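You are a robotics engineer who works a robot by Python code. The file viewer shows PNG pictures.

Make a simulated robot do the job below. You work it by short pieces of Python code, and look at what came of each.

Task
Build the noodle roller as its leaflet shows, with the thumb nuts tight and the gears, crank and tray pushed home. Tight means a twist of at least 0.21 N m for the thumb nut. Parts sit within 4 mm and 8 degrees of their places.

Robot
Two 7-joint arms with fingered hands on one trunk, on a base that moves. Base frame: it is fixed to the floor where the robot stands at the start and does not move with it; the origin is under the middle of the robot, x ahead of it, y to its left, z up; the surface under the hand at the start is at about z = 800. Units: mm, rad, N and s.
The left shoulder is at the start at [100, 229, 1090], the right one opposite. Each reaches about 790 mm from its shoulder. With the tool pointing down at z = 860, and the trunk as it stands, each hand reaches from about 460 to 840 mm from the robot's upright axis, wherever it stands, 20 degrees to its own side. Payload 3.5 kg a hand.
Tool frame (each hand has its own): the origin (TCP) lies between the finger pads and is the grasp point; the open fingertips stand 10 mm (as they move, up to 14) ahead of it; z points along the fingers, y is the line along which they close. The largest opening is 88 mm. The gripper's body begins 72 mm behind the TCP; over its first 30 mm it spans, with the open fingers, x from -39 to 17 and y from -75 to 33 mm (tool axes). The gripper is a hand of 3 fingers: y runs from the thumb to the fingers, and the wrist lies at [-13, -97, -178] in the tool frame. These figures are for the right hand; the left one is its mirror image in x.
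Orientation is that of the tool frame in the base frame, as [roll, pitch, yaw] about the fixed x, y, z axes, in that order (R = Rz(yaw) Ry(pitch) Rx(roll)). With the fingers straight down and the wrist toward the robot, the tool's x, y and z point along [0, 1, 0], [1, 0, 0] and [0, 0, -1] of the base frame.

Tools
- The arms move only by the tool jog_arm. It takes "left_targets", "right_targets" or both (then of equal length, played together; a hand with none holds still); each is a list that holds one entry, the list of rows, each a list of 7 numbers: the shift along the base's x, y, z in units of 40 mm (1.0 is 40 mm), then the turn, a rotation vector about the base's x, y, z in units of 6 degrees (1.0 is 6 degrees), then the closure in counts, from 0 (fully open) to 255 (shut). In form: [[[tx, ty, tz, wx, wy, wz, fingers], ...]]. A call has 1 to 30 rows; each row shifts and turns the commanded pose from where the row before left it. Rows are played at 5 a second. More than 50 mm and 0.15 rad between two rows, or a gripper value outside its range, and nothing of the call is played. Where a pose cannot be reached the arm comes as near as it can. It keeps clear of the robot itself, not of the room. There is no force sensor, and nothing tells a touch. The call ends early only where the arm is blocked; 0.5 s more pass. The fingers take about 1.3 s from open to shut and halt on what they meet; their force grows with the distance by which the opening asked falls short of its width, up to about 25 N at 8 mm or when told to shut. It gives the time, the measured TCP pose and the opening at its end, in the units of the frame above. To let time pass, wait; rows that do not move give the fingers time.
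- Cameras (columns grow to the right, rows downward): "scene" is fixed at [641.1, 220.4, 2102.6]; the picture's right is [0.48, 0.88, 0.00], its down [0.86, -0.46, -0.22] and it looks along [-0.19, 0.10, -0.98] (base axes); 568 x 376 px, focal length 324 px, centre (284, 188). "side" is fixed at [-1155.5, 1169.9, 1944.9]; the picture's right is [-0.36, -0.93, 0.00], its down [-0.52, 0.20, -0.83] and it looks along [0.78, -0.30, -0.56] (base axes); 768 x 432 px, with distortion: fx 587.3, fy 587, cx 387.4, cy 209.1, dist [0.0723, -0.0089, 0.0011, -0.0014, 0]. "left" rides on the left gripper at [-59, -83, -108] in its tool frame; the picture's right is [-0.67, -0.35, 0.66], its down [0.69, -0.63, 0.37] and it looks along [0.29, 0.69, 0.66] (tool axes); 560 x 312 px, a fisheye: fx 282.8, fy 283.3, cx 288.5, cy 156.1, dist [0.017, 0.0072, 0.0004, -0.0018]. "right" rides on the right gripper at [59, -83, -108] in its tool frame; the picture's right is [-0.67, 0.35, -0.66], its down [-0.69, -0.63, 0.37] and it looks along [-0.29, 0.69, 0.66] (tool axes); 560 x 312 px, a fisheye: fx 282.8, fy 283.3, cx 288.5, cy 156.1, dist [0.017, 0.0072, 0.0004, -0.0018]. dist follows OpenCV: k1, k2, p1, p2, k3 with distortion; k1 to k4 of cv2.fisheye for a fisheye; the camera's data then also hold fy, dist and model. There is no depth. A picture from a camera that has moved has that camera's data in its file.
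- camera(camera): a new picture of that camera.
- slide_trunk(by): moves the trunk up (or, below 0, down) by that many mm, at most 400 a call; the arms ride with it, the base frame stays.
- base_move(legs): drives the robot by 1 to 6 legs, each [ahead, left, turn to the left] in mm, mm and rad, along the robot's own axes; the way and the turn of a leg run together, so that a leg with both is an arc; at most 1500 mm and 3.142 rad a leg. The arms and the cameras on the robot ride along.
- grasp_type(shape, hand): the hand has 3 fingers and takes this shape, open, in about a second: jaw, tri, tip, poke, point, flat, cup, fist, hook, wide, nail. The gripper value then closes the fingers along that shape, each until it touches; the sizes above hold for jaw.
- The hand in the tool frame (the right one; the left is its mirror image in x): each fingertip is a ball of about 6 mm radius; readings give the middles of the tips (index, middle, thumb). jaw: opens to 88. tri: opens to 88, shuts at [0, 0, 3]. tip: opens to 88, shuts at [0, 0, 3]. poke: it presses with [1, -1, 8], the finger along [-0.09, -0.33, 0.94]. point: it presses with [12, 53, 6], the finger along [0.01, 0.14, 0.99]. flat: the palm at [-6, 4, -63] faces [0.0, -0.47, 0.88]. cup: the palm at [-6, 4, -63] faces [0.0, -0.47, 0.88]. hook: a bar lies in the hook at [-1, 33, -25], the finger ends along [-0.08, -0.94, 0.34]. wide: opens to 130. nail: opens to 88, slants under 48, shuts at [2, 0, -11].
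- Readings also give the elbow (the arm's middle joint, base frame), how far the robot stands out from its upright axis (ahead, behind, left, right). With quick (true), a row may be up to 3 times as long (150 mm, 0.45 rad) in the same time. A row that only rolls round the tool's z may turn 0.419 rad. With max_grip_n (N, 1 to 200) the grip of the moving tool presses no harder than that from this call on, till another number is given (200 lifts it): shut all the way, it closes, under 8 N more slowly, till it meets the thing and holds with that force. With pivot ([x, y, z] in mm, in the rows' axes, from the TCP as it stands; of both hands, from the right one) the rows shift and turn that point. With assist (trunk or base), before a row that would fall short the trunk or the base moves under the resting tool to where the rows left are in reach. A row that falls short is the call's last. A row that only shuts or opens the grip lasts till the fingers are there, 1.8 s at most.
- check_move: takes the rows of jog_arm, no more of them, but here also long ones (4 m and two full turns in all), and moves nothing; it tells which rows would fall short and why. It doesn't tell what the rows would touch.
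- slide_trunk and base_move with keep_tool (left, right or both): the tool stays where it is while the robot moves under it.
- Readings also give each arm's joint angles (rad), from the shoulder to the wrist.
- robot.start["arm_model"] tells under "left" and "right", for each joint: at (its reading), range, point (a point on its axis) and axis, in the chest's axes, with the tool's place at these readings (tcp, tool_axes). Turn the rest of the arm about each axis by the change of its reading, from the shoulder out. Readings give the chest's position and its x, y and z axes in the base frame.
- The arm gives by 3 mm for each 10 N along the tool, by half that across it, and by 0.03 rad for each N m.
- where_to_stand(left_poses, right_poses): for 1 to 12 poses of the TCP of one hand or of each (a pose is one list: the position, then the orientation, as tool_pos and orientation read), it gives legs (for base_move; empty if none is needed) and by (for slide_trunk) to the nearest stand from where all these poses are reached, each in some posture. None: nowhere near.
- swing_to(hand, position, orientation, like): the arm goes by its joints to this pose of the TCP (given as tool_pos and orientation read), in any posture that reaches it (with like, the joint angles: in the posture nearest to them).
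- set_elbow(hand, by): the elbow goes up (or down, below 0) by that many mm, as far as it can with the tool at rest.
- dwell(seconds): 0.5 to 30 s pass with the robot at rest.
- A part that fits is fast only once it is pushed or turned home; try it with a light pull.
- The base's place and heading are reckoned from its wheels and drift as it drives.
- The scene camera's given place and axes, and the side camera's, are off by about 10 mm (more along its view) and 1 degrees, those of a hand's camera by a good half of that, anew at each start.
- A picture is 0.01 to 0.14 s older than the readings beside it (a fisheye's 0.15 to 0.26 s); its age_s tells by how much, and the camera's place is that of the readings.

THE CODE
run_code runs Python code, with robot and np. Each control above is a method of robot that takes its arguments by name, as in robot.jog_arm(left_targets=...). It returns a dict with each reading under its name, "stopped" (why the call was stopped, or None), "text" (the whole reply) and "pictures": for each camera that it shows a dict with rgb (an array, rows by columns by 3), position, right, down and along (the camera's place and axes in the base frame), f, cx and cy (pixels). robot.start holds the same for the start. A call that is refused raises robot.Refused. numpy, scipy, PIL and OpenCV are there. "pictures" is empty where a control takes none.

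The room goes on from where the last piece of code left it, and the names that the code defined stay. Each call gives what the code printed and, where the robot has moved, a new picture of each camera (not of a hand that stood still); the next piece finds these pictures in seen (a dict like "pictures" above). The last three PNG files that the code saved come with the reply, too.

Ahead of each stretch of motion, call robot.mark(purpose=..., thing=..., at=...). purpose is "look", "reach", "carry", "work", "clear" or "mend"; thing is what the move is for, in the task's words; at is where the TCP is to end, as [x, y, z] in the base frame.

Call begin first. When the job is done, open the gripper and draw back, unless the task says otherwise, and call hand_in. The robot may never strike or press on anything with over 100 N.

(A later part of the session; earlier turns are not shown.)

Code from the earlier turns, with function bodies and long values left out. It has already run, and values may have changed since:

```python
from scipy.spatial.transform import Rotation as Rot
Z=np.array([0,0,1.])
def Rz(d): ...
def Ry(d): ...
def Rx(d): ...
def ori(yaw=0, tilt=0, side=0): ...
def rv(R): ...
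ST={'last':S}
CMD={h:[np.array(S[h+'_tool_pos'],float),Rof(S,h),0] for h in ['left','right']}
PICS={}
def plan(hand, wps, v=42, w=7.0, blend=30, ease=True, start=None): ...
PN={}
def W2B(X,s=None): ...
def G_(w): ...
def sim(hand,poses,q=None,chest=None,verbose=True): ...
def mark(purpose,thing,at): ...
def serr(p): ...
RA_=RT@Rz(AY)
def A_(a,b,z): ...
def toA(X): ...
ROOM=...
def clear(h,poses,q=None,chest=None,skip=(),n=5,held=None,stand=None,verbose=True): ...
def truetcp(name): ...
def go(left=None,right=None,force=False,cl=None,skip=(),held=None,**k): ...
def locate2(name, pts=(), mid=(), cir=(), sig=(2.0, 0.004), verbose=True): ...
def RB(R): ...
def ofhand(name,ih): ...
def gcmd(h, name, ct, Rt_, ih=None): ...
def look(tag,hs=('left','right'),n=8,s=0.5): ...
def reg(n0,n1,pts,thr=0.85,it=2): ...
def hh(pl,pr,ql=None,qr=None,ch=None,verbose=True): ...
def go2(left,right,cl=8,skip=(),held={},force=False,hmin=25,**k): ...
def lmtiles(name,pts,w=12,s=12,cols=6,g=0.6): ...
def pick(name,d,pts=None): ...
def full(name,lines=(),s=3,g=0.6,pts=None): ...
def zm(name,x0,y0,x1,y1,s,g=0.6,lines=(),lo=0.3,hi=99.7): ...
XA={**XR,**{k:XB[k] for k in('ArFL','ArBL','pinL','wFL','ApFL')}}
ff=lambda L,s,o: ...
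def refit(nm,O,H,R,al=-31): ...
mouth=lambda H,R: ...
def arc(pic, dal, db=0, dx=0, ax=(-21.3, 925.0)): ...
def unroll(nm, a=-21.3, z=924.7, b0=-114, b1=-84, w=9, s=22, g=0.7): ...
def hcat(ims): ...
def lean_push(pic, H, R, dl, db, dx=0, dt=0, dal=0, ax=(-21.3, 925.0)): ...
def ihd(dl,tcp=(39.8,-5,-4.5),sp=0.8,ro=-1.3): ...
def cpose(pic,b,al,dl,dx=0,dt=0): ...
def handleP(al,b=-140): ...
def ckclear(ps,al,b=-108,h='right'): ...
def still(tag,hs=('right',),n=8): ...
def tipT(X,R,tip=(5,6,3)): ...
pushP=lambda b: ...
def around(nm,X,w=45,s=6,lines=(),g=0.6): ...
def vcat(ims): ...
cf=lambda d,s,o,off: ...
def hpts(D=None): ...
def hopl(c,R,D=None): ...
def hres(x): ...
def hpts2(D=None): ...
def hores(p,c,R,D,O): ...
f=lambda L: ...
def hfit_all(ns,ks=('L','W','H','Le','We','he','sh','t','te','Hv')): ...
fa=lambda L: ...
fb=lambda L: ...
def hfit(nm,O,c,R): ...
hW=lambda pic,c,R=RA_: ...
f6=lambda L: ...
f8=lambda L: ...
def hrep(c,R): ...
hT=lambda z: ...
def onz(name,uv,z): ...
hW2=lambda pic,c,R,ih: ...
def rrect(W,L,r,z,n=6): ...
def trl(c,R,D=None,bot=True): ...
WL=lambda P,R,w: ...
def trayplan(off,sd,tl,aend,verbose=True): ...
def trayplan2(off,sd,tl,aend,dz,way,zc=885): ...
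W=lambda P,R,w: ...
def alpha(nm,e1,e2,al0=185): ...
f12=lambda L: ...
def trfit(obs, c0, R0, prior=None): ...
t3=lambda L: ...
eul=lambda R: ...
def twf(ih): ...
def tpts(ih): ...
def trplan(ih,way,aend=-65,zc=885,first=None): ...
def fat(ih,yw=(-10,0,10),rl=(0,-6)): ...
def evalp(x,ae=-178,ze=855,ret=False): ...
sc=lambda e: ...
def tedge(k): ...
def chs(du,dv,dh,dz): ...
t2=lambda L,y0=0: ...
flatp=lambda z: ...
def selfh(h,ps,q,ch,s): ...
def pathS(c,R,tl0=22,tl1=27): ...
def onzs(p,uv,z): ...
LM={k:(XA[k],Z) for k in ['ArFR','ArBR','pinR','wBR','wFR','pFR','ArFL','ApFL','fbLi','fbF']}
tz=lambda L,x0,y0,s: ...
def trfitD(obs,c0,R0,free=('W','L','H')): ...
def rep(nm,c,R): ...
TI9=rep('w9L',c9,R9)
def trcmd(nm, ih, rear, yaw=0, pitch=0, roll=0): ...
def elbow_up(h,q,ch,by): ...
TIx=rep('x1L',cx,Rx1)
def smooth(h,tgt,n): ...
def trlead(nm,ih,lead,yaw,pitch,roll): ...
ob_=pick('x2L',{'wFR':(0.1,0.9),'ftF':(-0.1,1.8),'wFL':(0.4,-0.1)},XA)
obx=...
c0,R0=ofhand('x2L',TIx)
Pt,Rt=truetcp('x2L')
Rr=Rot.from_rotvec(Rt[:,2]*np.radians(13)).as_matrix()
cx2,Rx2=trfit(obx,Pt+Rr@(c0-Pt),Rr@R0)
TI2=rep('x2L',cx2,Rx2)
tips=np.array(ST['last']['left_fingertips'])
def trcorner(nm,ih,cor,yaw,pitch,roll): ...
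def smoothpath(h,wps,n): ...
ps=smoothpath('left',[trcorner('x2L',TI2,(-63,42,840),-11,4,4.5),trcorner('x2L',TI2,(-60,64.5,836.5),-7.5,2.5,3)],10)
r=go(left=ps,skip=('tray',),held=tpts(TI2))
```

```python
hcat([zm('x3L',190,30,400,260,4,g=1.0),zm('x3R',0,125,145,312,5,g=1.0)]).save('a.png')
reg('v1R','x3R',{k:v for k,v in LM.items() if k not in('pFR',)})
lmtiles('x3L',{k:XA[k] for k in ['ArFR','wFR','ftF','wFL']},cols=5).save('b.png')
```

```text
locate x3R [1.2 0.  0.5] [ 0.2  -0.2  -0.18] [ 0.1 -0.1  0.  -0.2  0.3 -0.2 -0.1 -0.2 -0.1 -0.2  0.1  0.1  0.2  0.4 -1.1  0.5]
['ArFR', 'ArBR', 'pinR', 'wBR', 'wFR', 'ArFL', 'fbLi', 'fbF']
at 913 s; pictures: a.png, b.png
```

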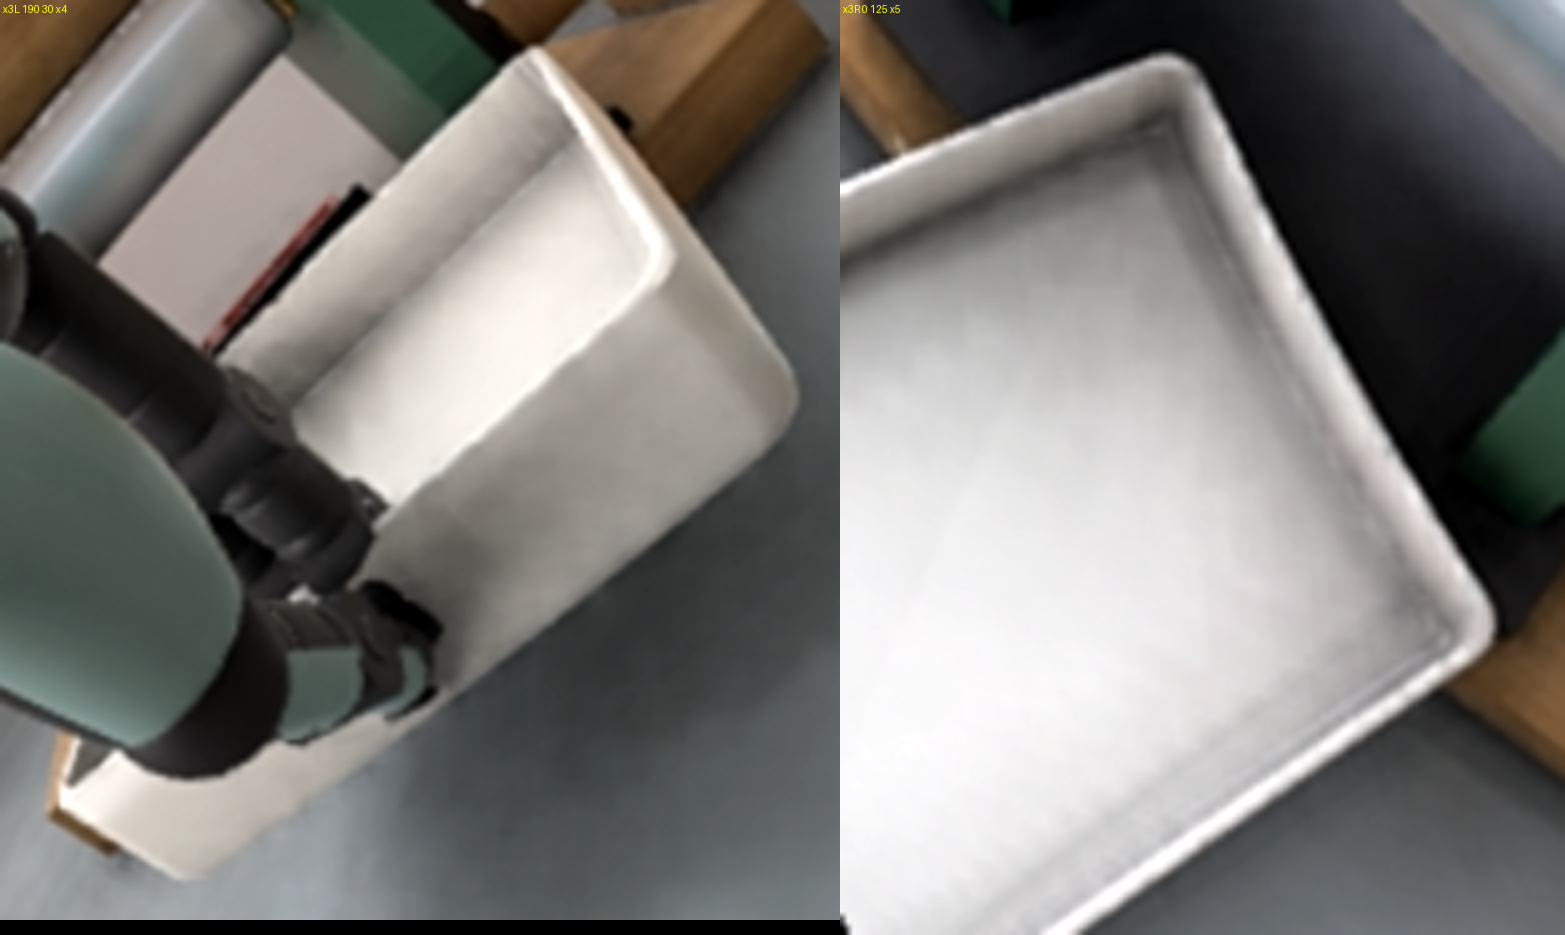

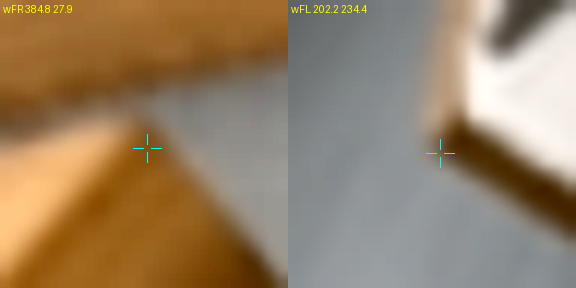

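```python
ob_=pick('x3L',{'wFR':(-0.8,-2.6),'wFL':(-1.4,-0.6)},XA)
locate2('x3L',pts=[(XA[k],uv,1.0) for k,uv in ob_.items()],sig=(2.0,0.005))
obx={'x3L':{'rb':tz([(215,868),(340,782),(480,677),(630,563),(760,455)],190,30,4),'rt':tz([(90,785),(400,510),(520,402),(640,297)],190,30,4),'ft':tz([(560,80),(610,150),(660,225)],190,30,4),'fb':tz([(610,120),(700,240),(775,345)],190,30,4),'lt':tz([(500,75),(380,195),(240,338)],190,30,4),'nt':tz([(68,760),(60,785)],190,30,4)},
     'x3R':{'lt':tz([(380,110),(460,280),(550,440),(630,565)],0,125,5),'nt':tz([(10,177),(150,118),(280,65)],0,125,5),'ft':tz([(610,678),(450,785),(240,925)],0,125,5)}}
c0,R0=ofhand('x3L',TI2);Pt,Rt=truetcp('x3L');Rr=Rot.from_rotvec(Rt[:,2]*np.radians(12)).as_matrix()
cx3,Rx3=trfit(obx,Pt+Rr@(c0-Pt),Rr@R0)
TI3=rep('x3L',cx3,Rx3)
tips=np.array(ST['last']['left_fingertips']);print('tips in tray',((tips@Rt.T+Pt-cx3)@Rx3).round(1))
print('rel rotation in tool',np.degrees(rv(TI3[1]@TI9[1].T)).round(1))
print([toA(cx3+Rx3@[x,83,0]).round(1) for x in (-61,61)], toA(Pt).round(1))
vcat([full('x3L',trl(cx3,Rx3),s=2),full('x3R',trl(cx3,Rx3),s=2)]).save('a.png')
```

```text
locate x3L [ 0.4  0.8 -2.3] [-0.01 -0.21 -0.08] [-0.   0.1  0.  -0. ]
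rms 0.53
tray [-150.6   -2.3  833.1] ypr [-19.5  -0.5  -0.2] corners z [np.float64(832.2), np.float64(832.7), np.float64(833.6), np.float64(834.1)] lead [-70.5 -30.6 833.9] rear [-230.7   26.   832.4]
 tcp in tray [  2.1 -83.5  13.7] tool z in tray [-0.04   0.386 -0.922] tool y in tray [-0.137  0.912  0.388]
tips in tray [[  7.  -81.1  11.2]
 [ -7.6 -81.5  11.5]
 [ -0.1 -87.7  10.4]]
rel rotation in tool [0.8 0.9 1.2]
[array([-52. ,  27.5, 833.6]), array([-92.7, -87.5, 834.1])] [-230.1   23.6  846.1]
at 913 s; pictures: a.png
```

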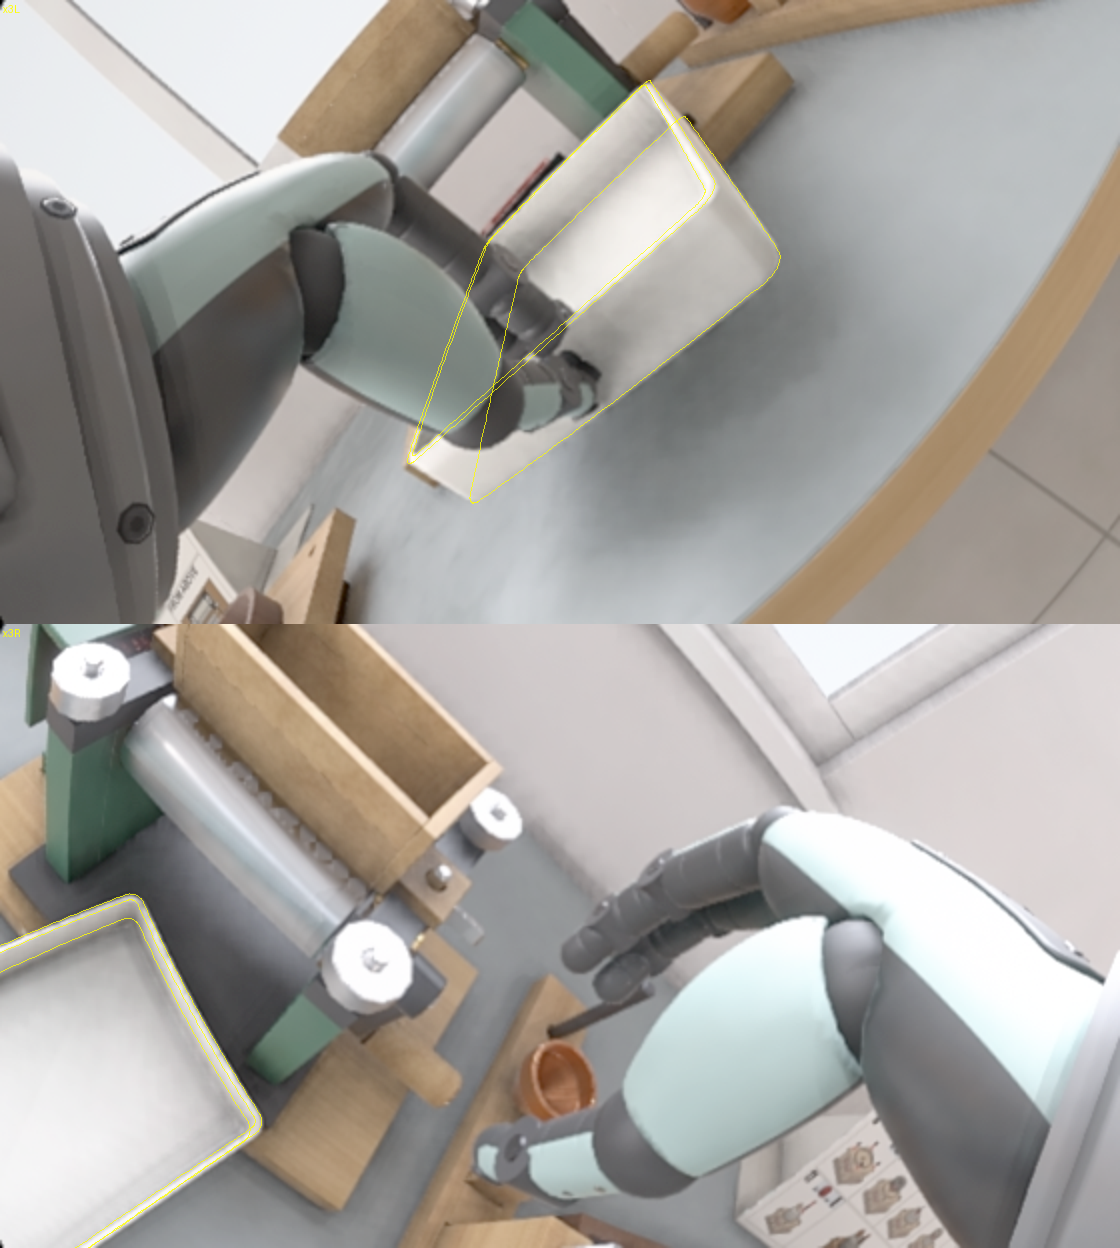

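```python
WR=lambda P,R,w:(W2B(P),RB(R),G_(w))
Lend=trlead('x3L',TI9,(-68,0,832.3),-8,0,0)
for yw,tl in [(20,10),(40,10),(60,15),(80,20)]:
    Rr=ori(yw,tl,0)
    pa=plan('right',[WR(A_(-125,-125,940),ori(yw*0.6,tl,0),10),WR(A_(-118,-108,850),Rr,0)],v=35)
    pb=plan('right',[WR(A_(-112,-76,850),Rr,0)],v=8,start=pa[-1])
    print(yw,tl);_,q=sim('right',pa+pb);clear('right',pa+pb,skip=('tray',))
    try: hh([tuple(CMD['left'])]*len(pa+pb),pa+pb)
    except Exception as e: print(e)
```

```text
20 10
right ok rows 13 min margin 0.86 j4 row 2 err 0.0 camgap 100 max dq 0.11 elbow zmin 1100 end elb [  68. -191. 1100.] q [ 1.05  0.75 -1.25  1.4   0.78 -0.73  1.09]
  clear: [('frameR', (14, 'knuck', 12)), ('capR', (17, 'knuck', 12)), ('wood', (19, 'fing', 12)), ('plate', (19, 'fing', 12)), ('rod-54-74', (21, 'knuck', 12))]
  hands (47, 'knuck', 'cam', 12)
40 10
right ok rows 14 min margin 0.90 j4 row 3 err 0.0 camgap 100 max dq 0.32 elbow zmin 1119 end elb [  76. -193. 1119.] q [ 1.12  0.78 -1.35  1.27  1.44 -0.43  0.15]
  clear: [('postpins', (5, 'wrist', 7)), ('posts', (12, 'wrist', 7)), ('frameR', (15, 'knuck', 13)), ('wood', (18, 'fing', 12)), ('capR', (18, 'knuck', 13))]
  hands (88, 'knuck', 'cam', 13)
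60 15
right ok rows 16 min margin 0.64 j5 row 9 err 0.0 camgap 100 max dq 0.46 elbow zmin 1079 end elb [  66. -176. 1079.] q [ 0.99  0.67 -1.02  1.02  2.17 -0.77 -0.86]
  clear: [('postpins', (-21, 'wrist', 9)), ('posts', (-7, 'wrist', 9)), ('plate', (18, 'fing', 15)), ('wood', (19, 'fing', 15)), ('frameR', (21, 'knuck', 15))]
  hands (114, 'fing', 'fing', 15)
80 20
right ok rows 19 min margin 0.30 j5 row 12 err 0.0 camgap 91 max dq 0.40 elbow zmin 1078 end elb [ 101.  -92. 1088.] q [ 1.12  0.4  -0.8   0.34  2.54 -1.43 -1.32]
  clear: [('postpins', (-40, 'wrist', 12)), ('posts', (-17, 'wrist', 13)), ('nutFR', (18, 'palm', 18)), ('wood', (19, 'fing', 18)), ('capR', (19, 'palm', 18))]
  hands (110, 'fing', 'fing', 18)
at 913 s; pictures: none, as the robot has not moved
```

```python
Rr=ori(27,9,0)
pa=plan('right',[WR(A_(-122,-122,935),ori(16,9,0),10),WR(A_(-120,-108,853),Rr,0)],v=36)
pb=plan('right',[WR(A_(-114,-79,853),Rr,0)],v=8,start=pa[-1])
Lend=trcmd('x3L',TI9,(-239,0,832.3),-7.3,0,0);Lin=trcmd('x3L',TI9,(-205,0,832.3),-7.3,0,0)
_,q=sim('right',pa+pb);clear('right',pa+pb,skip=('tray',))
hh([tuple(CMD['left'])]*len(pa)+[Lend]*len(pb)+[Lin],pa+pb+[pb[-1]])
ROOM['tray']=(cx3+Z*12.85,np.array([63.3,85,12.85]),Rx3);clear('right',pa,n=3)
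mark('reach','tray',pa[-1][0])
r=go2([tuple(CMD['left'])]*len(pa),pa,cl=5,skip=('tray',),max_grip_n=12);print(r['left_fingertips'],r['left_width'])
look('x4',('left','right'));print(ST['last']['left_fingertips'])
PN['x4L']=PN['x3L'].copy();PN['x4R']=PN['x3R'].copy()
vcat([full('x4L',trl(cx3,Rx3),s=2),full('x4R',trl(cx3,Rx3),s=2,pts=XA)]).save('a.png')
```

```text
right ok rows 12 min margin 0.90 j4 row 2 err 0.0 camgap 100 max dq 0.13 elbow zmin 1109 end elb [  69. -196. 1109.] q [ 1.08  0.78 -1.28  1.38  0.96 -0.62  0.82]
  clear: [('frameR', (15, 'knuck', 11)), ('capR', (17, 'knuck', 11)), ('postpins', (21, 'wrist', 6)), ('wood', (22, 'fing', 11)), ('rod-54-74', (22, 'knuck', 11))]
  hands (34, 'palm', 'cam', 12)
  clear: [('tray', (8, 'fing', 6)), ('postpins', (21, 'wrist', 6)), ('wood', (24, 'fing', 6))]
left ok rows 7 min margin 0.79 j2 row 0 err 0.0 camgap 102 max dq 0.01 elbow zmin 1056 end elb [  96.  466. 1056.] q [ 1.07  0.39 -1.51  1.68  0.36 -1.56  2.19]
  clear: [('table', (37, 'thumb', 6)), ('wood', (121, 'fing', 6)), ('plate', (129, 'fing', 0)), ('ring', (143, 'fore', 0))]
right ok rows 7 min margin 0.90 j4 row 2 err 0.0 camgap 100 max dq 0.13 elbow zmin 1117 end elb [  59. -216. 1117.] q [ 1.06  0.86 -1.29  1.41  0.99 -0.57  0.77]
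  clear: [('postpins', (21, 'wrist', 6)), ('wood', (24, 'fing', 6)), ('posts', (26, 'wrist', 6)), ('nutFR', (27, 'fing', 2))]
  hands (93, 'knuck', 'cam', 6)
t 915.2 stopped None base [-286.2, 107.1, 0.27] chest [-293.4, 103.5, 1208.5]
left T [236.6 126.1 846.2] err [-1.7 -1.4 -1.6] rot err [ 0.4  -0.28 -0.26] w 0.0 elb [  79.  451. 1057.] q [ 1.06  0.38 -1.52  1.68  0.36 -1.57  2.19]
right T [342.3  -4.7 852.5] err [-1.7  0.6 -0.5] rot err [0.07 0.13 0.13] w 0.2 elb [  17. -229. 1115.] q [ 1.04  0.86 -1.27  1.44  0.98 -0.59  0.77]
[[-6.5, 0.5, 3.4], [9.1, 3.4, 2.7], [2.3, -7.2, 1.6]] 0.0
left settled [264.  146.2 847.5] err [-0.6 -0.1 -0.3] [ 0.31 -0.27 -0.31]
[[-5.2, 1.0, 3.3], [6.8, 3.4, 2.6], [-0.3, -6.3, 2.7]]
at 916 s; pictures: scene, right, side, a.png
```

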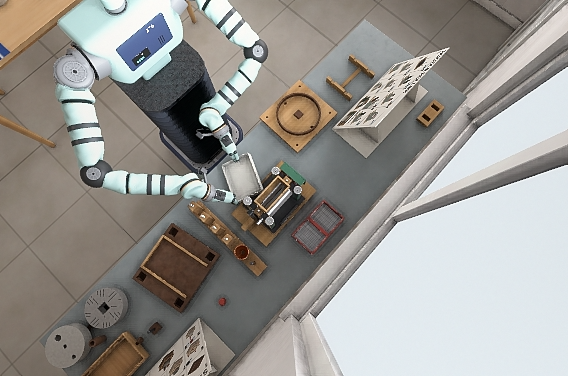

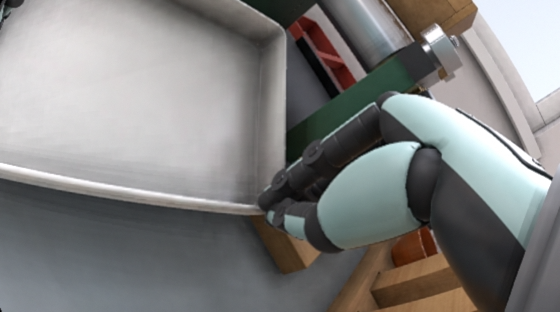

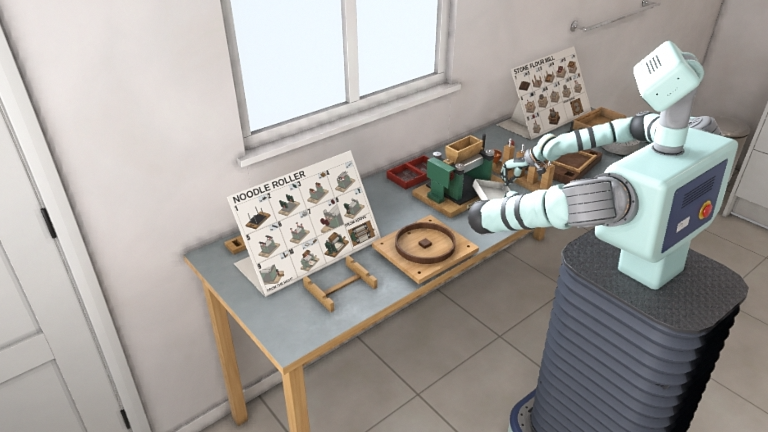

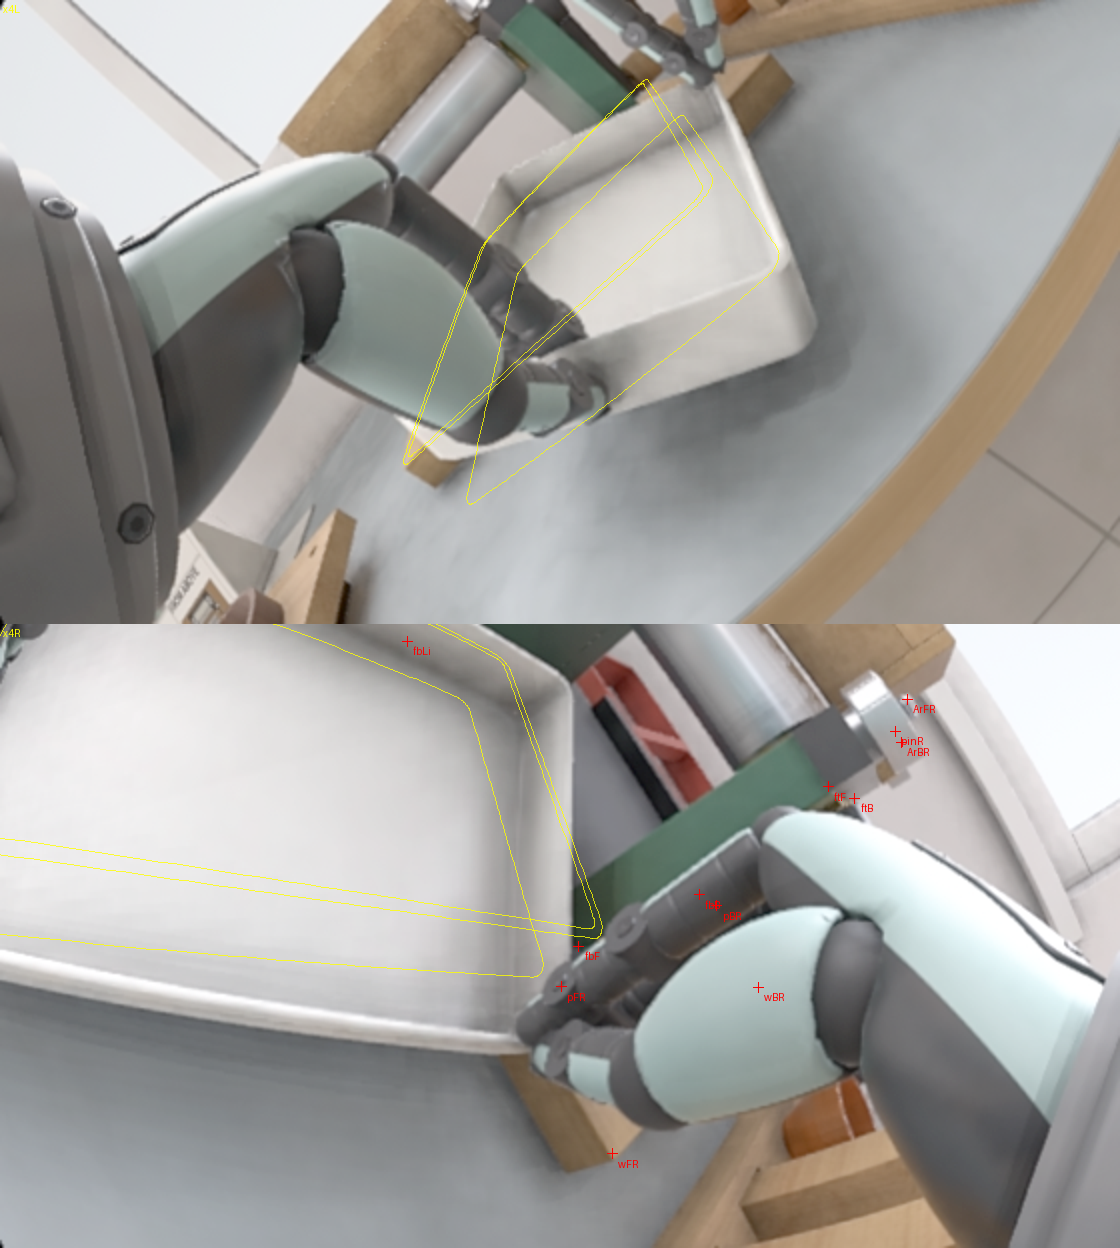

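```python
zm('x4L',190,0,420,250,5,g=1.0).save('a.png')
zm('x4R',0,0,330,290,4,g=0.8).save('b.png')
print(ST['last']['right_fingertips'],ST['last']['right_tool_pos'],CMD['right'][0]);serr(PICS['x4R'])
lmtiles('x4R',{k:XA[k] for k in ['ArFR','wFR','ftF','pinR']},cols=5).save('c.png')
```

```text
[[6.0, 1.0, 3.3], [-9.4, 1.8, 1.6], [-1.2, -1.5, 0.4]] [325.9, 105.2, 852.6] [327.48621751 105.28966939 853.        ]
right settled [371.8  17.3 852.5] err [-2.9  0.3 -0.5] [-0.06  0.17  0.14]
at 916 s; pictures: a.png, b.png, c.png
```

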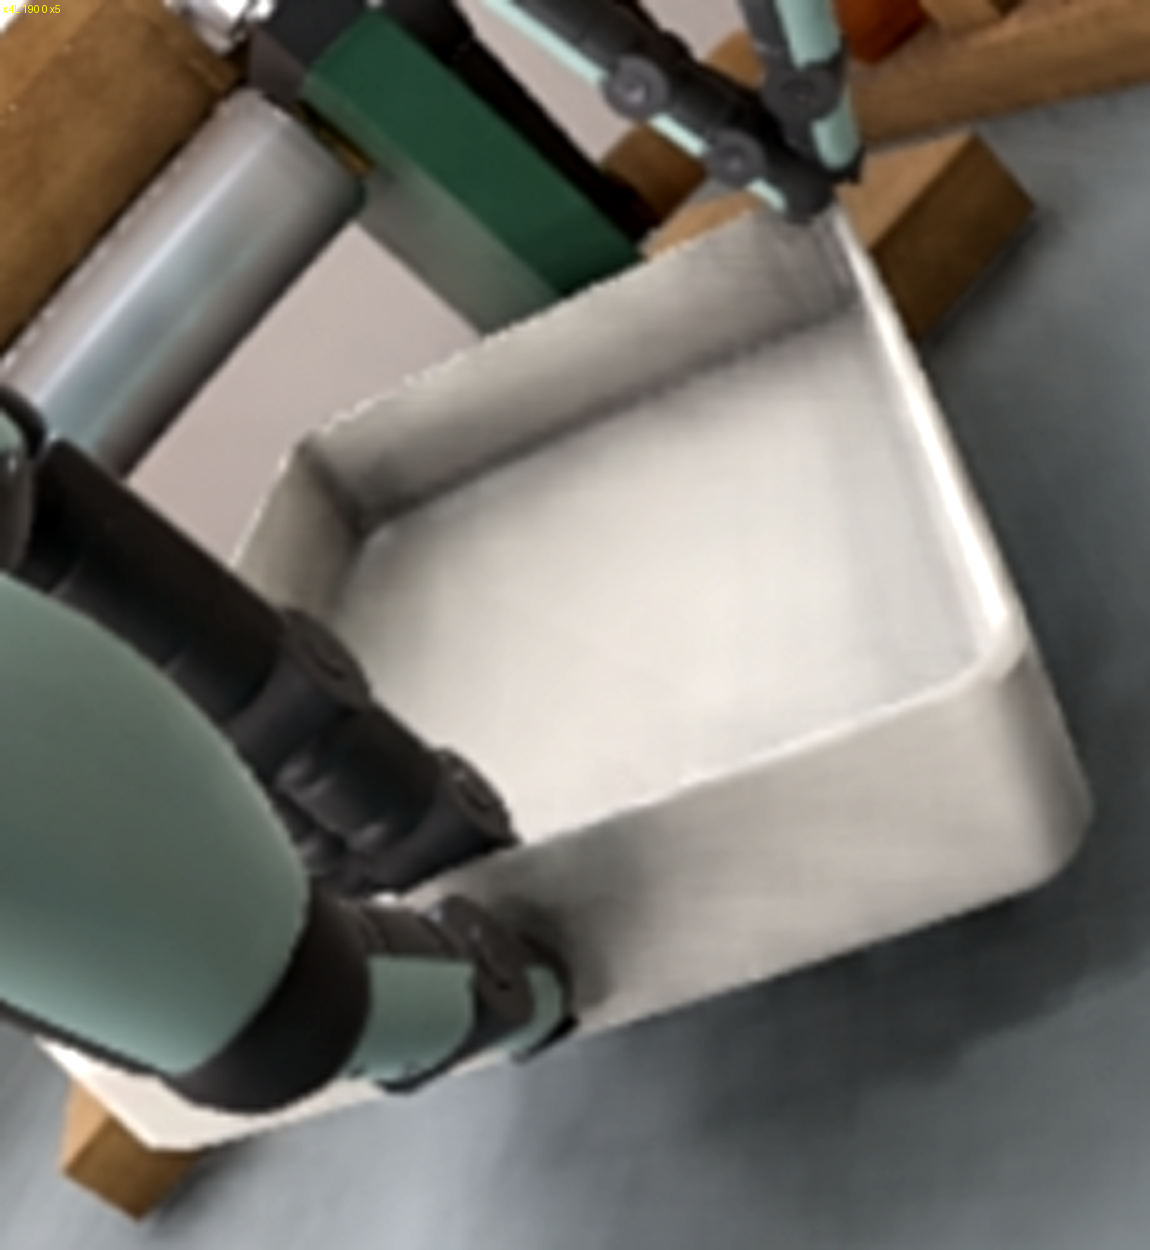

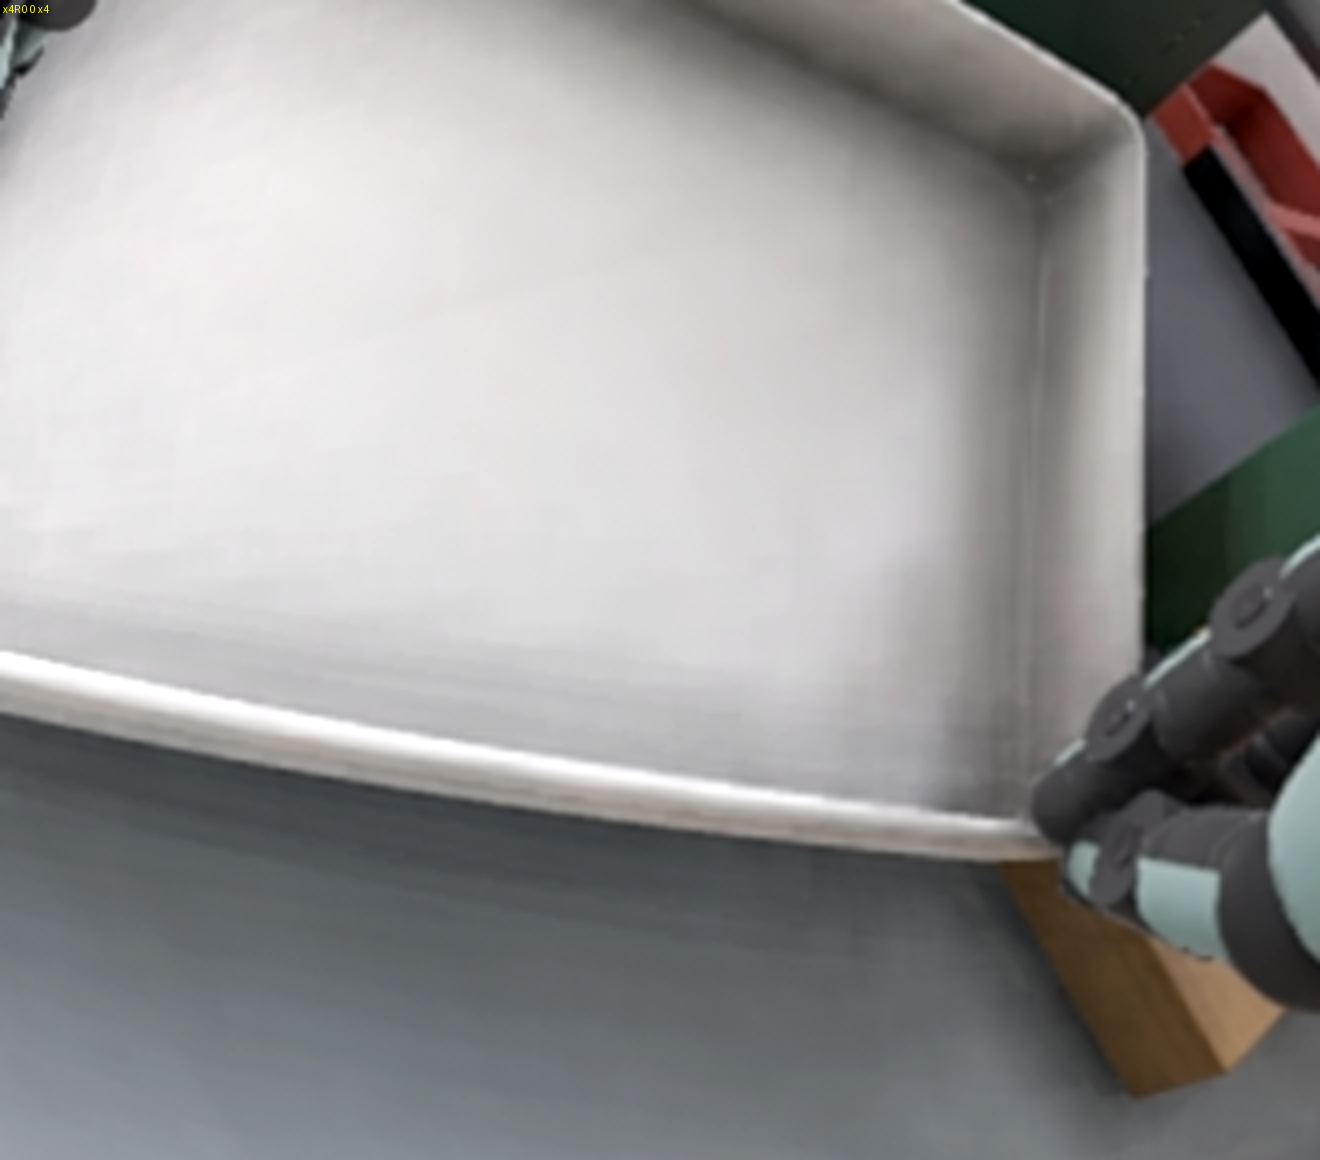

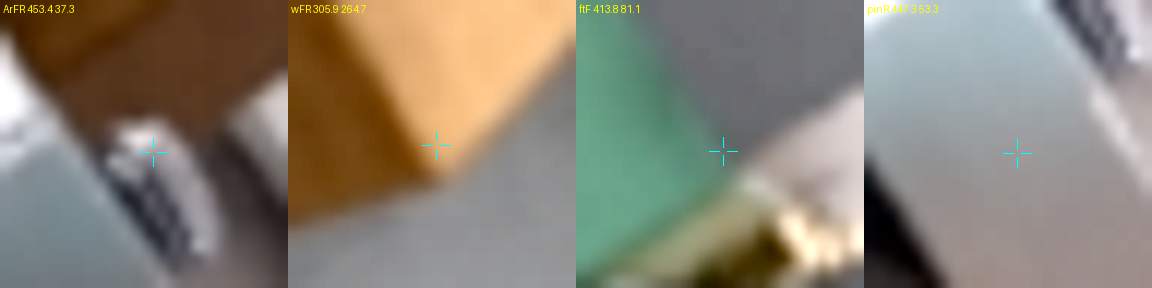

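```python
ob_=pick('x4R',{'wFR':(0.6,3.4),'ftF':(1.0,2.0),'ArFR':(1.6,2.2)},XA)
locate2('x4R',pts=[(XA[k],uv,1.0) for k,uv in ob_.items()],sig=(2.0,0.005))
locate2('x4L',pts=[(XA['wFR'],tz([(972,130)],190,0,5)[0],1.0),(XA['wFL'],tz([(60,1168)],190,0,5)[0],1.0)],sig=(2.0,0.005))
obx={'x4L':{'rb':tz([(220,1144),(600,1030),(800,967),(1020,893)],190,0,5),'rt':tz([(530,847),(700,785),(940,697)],190,0,5),'ft':tz([(850,235),(930,420),(1010,600)],190,0,5),'lt':tz([(330,420),(500,335),(740,218)],190,0,5),'nt':tz([(285,465),(240,545)],190,0,5)},
     'x4R':{'lt':tz([(1147,180),(1146,400),(1144,640)],0,0,4),'nt':tz([(975,8),(1100,85)],0,0,4),'fb':tz([(20,720),(400,800),(750,843),(980,859)],0,0,4)}}
Pt,Rt=truetcp('x4L');Rr=RA_@Rz(-28)@Rx(15)@Rz(-90)
cx4,Rx4=trfit(obx,Pt-Rr@[0,-83.5,13],Rr)
TI4=rep('x4L',cx4,Rx4)
tips=np.array(ST['last']['left_fingertips']);print('L tips in tray',((tips@Rt.T+Pt-cx4)@Rx4).round(1))
Pr,Rr=truetcp('x4R');tips=np.array(ST['last']['right_fingertips']);print('R tips in tray',((tips@Rr.T+Pr-cx4)@Rx4).round(1),'in A',[toA(a).round(1) for a in tips@Rr.T+Pr])
print('rel rotation in tool',np.degrees(rv(TI4[1]@TI9[1].T)).round(1))
print([toA(cx4+Rx4@[x,y,0]).round(1) for y in(83,-83) for x in (-61,0,61)], toA(Pt).round(1))
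vcat([full('x4L',trl(cx4,Rx4),s=2),full('x4R',trl(cx4,Rx4),s=2)]).save('a.png')
```

```text
locate x4R [ 2.1  1.7 -0.4] [ 0.01  0.06 -0.14] [-0.  -0.1  0.3  0.3 -0.3 -0.2]
locate x4L [-1.9  1.5 -0.8] [ 0.04 -0.12 -0.2 ] [ 0.  -0.  -0.   0.1]
rms 0.96
tray [-155.1  -11.   834.4] ypr [-27.6  -2.4  16.4] corners z [np.float64(848.5), np.float64(813.0), np.float64(855.8), np.float64(820.2)] lead [-79.8 -50.3 838. ] rear [-230.4   28.3  830.8]
 tcp in tray [ -0.6 -83.2  16.1] tool z in tray [ 0.175  0.346 -0.922] tool y in tray [-0.355  0.895  0.269]
L tips in tray [[  4.4 -79.7  14.7]
 [ -7.6 -81.2  12.7]
 [  2.3 -87.8  12. ]]
R tips in tray [[57.5 71.  29.2]
 [65.4 83.8 32.8]
 [63.2 75.2 33.2]] in A [array([-122. ,  -99.8,  849.1]), array([-114.7, -113.4,  850.9]), array([-121.4, -107.6,  851.6])]
rel rotation in tool [-4.3 12.6 14.4]
[array([-55.1,   2.8, 855.1]), array([-81.6, -49.4, 837.9]), array([-108. , -101.6,  820.7]), array([-202.1,   79.6,  848. ]), array([-228.6,   27.4,  830.8]), array([-255. ,  -24.8,  813.6])] [-231.2   24.3  846.4]
at 916 s; pictures: a.png
```

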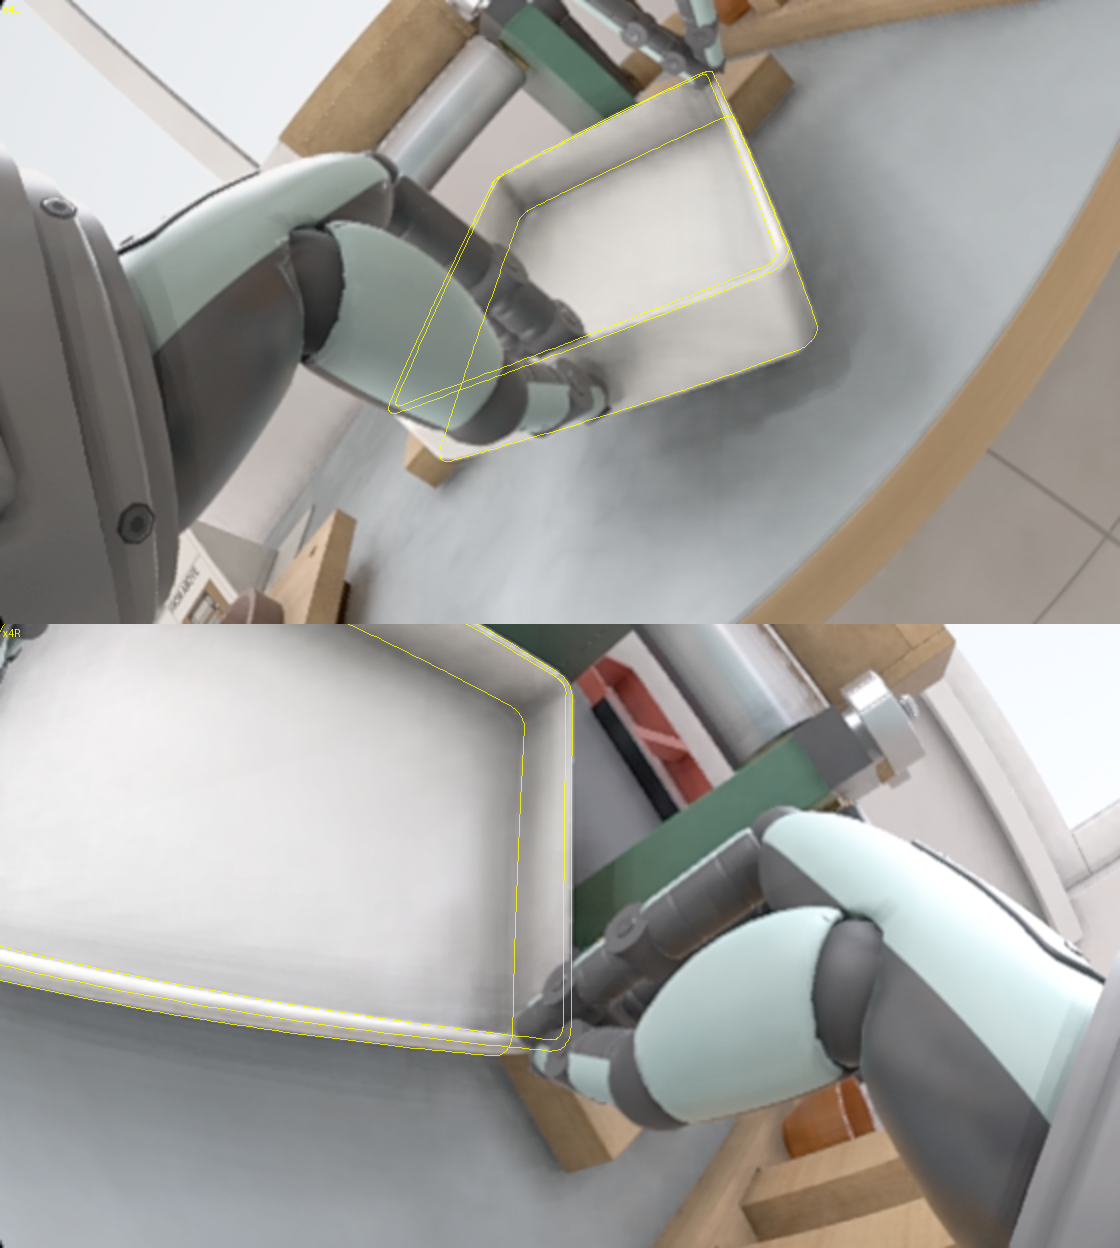

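```python
pa=plan('right',[WR(A_(-123,-110,874),ori(25,9,0),0),WR(A_(-165,-136,874),ori(14,9,0),0),WR(A_(-174,-136,851),ori(12,9,0),0),WR(A_(-152,-102,852),ori(20,9,0),0),WR(A_(-132,-90,853),ori(24,9,0),0)],v=17,blend=8)
mark('mend','tray',pa[-1][0])
r=go2([tuple(CMD['left'])]*len(pa),pa,cl=5,skip=('tray',));print(r['left_fingertips'],r['left_width'])
look('x5',('left','right'));print(ST['last']['left_fingertips'])
PN['x5L']=PN['x4L'].copy();PN['x5R']=PN['x4R'].copy()
vcat([full('x5L',trl(cx3,Rx3),s=2),full('x5R',trl(cx3,Rx3),s=2,pts=XA)]).save('a.png')
```

```text
left ok rows 11 min margin 0.79 j2 row 0 err 0.0 camgap 102 max dq 0.02 elbow zmin 1056 end elb [  95.  466. 1056.] q [ 1.07  0.39 -1.51  1.68  0.36 -1.56  2.19]
  clear: [('table', (37, 'thumb', 10)), ('wood', (121, 'fing', 10)), ('plate', (129, 'fing', 0)), ('ring', (143, 'fore', 0))]
right ok rows 11 min margin 0.79 j4 row 5 err 0.0 camgap 100 max dq 0.14 elbow zmin 1090 end elb [  55. -213. 1104.] q [ 1.02  0.83 -1.24  1.49  0.86 -0.7   0.96]
  clear: [('posts', (24, 'palm', 5)), ('postpins', (25, 'wrist', 0)), ('capR', (29, 'knuck', 0)), ('nutFR', (29, 'knuck', 0))]
  hands (70, 'palm', 'cam', 10)
t 918.3 stopped None base [-286.2, 107.1, 0.27] chest [-292.6, 103.7, 1208.2]
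left T [238.4 126.7 847. ] err [ 0.1 -0.9 -0.8] rot err [ 0.24 -0.19 -0.2 ] w 0.0 elb [  78.  452. 1062.] q [ 1.08  0.38 -1.53  1.68  0.37 -1.57  2.21]
right T [332.2  15.3 853.1] err [-0.1  2.3  0.1] rot err [-0.16  0.09 -0.2 ] w 0.2 elb [  16. -226. 1107.] q [ 1.02  0.84 -1.25  1.51  0.83 -0.71  1.  ]
[[-6.4, 1.7, 2.6], [9.7, 2.2, 2.2], [-2.2, -8.1, 1.8]] 0.0
left settled [263.2 145.8 846.4] err [-1.4 -0.4 -1.4] [ 0.3  -0.27 -0.17]
[[-6.4, 1.7, 2.6], [9.7, 2.2, 2.2], [-2.2, -8.1, 1.8]]
at 919 s; pictures: scene, right, side, a.png
```

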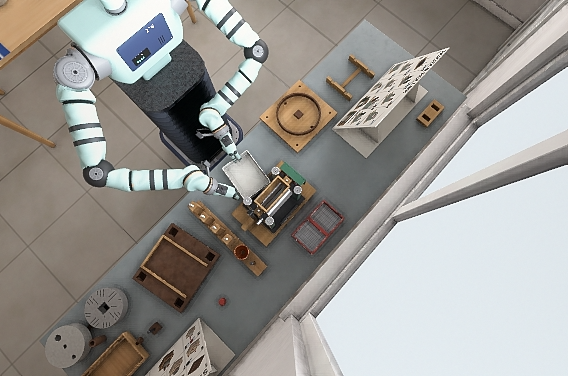

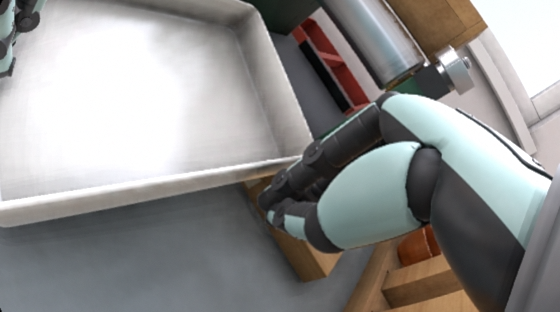

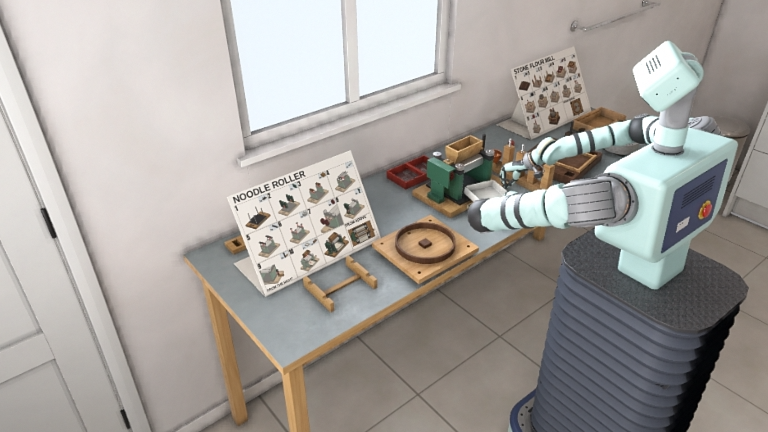

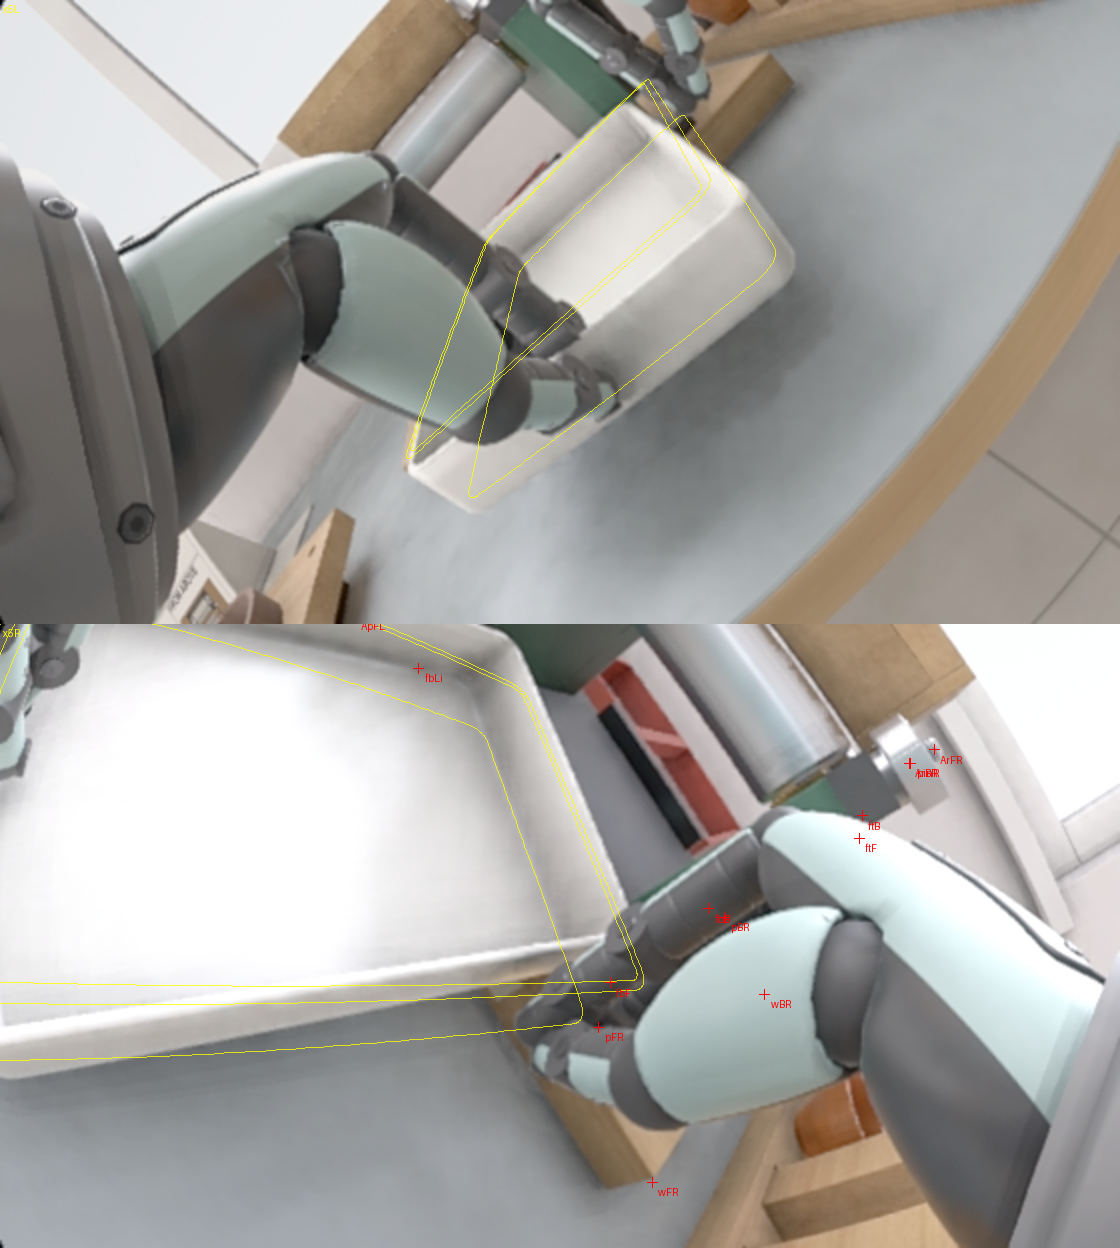

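```python
zm('x5L',190,15,420,265,5,g=1.0).save('a.png')
zm('x5R',0,0,350,290,4,g=0.8).save('b.png')
lmtiles('x5R',{k:XA[k] for k in ['ArFR','wFR']},cols=5).save('c.png')
```

```text
at 919 s; pictures: a.png, b.png, c.png
```

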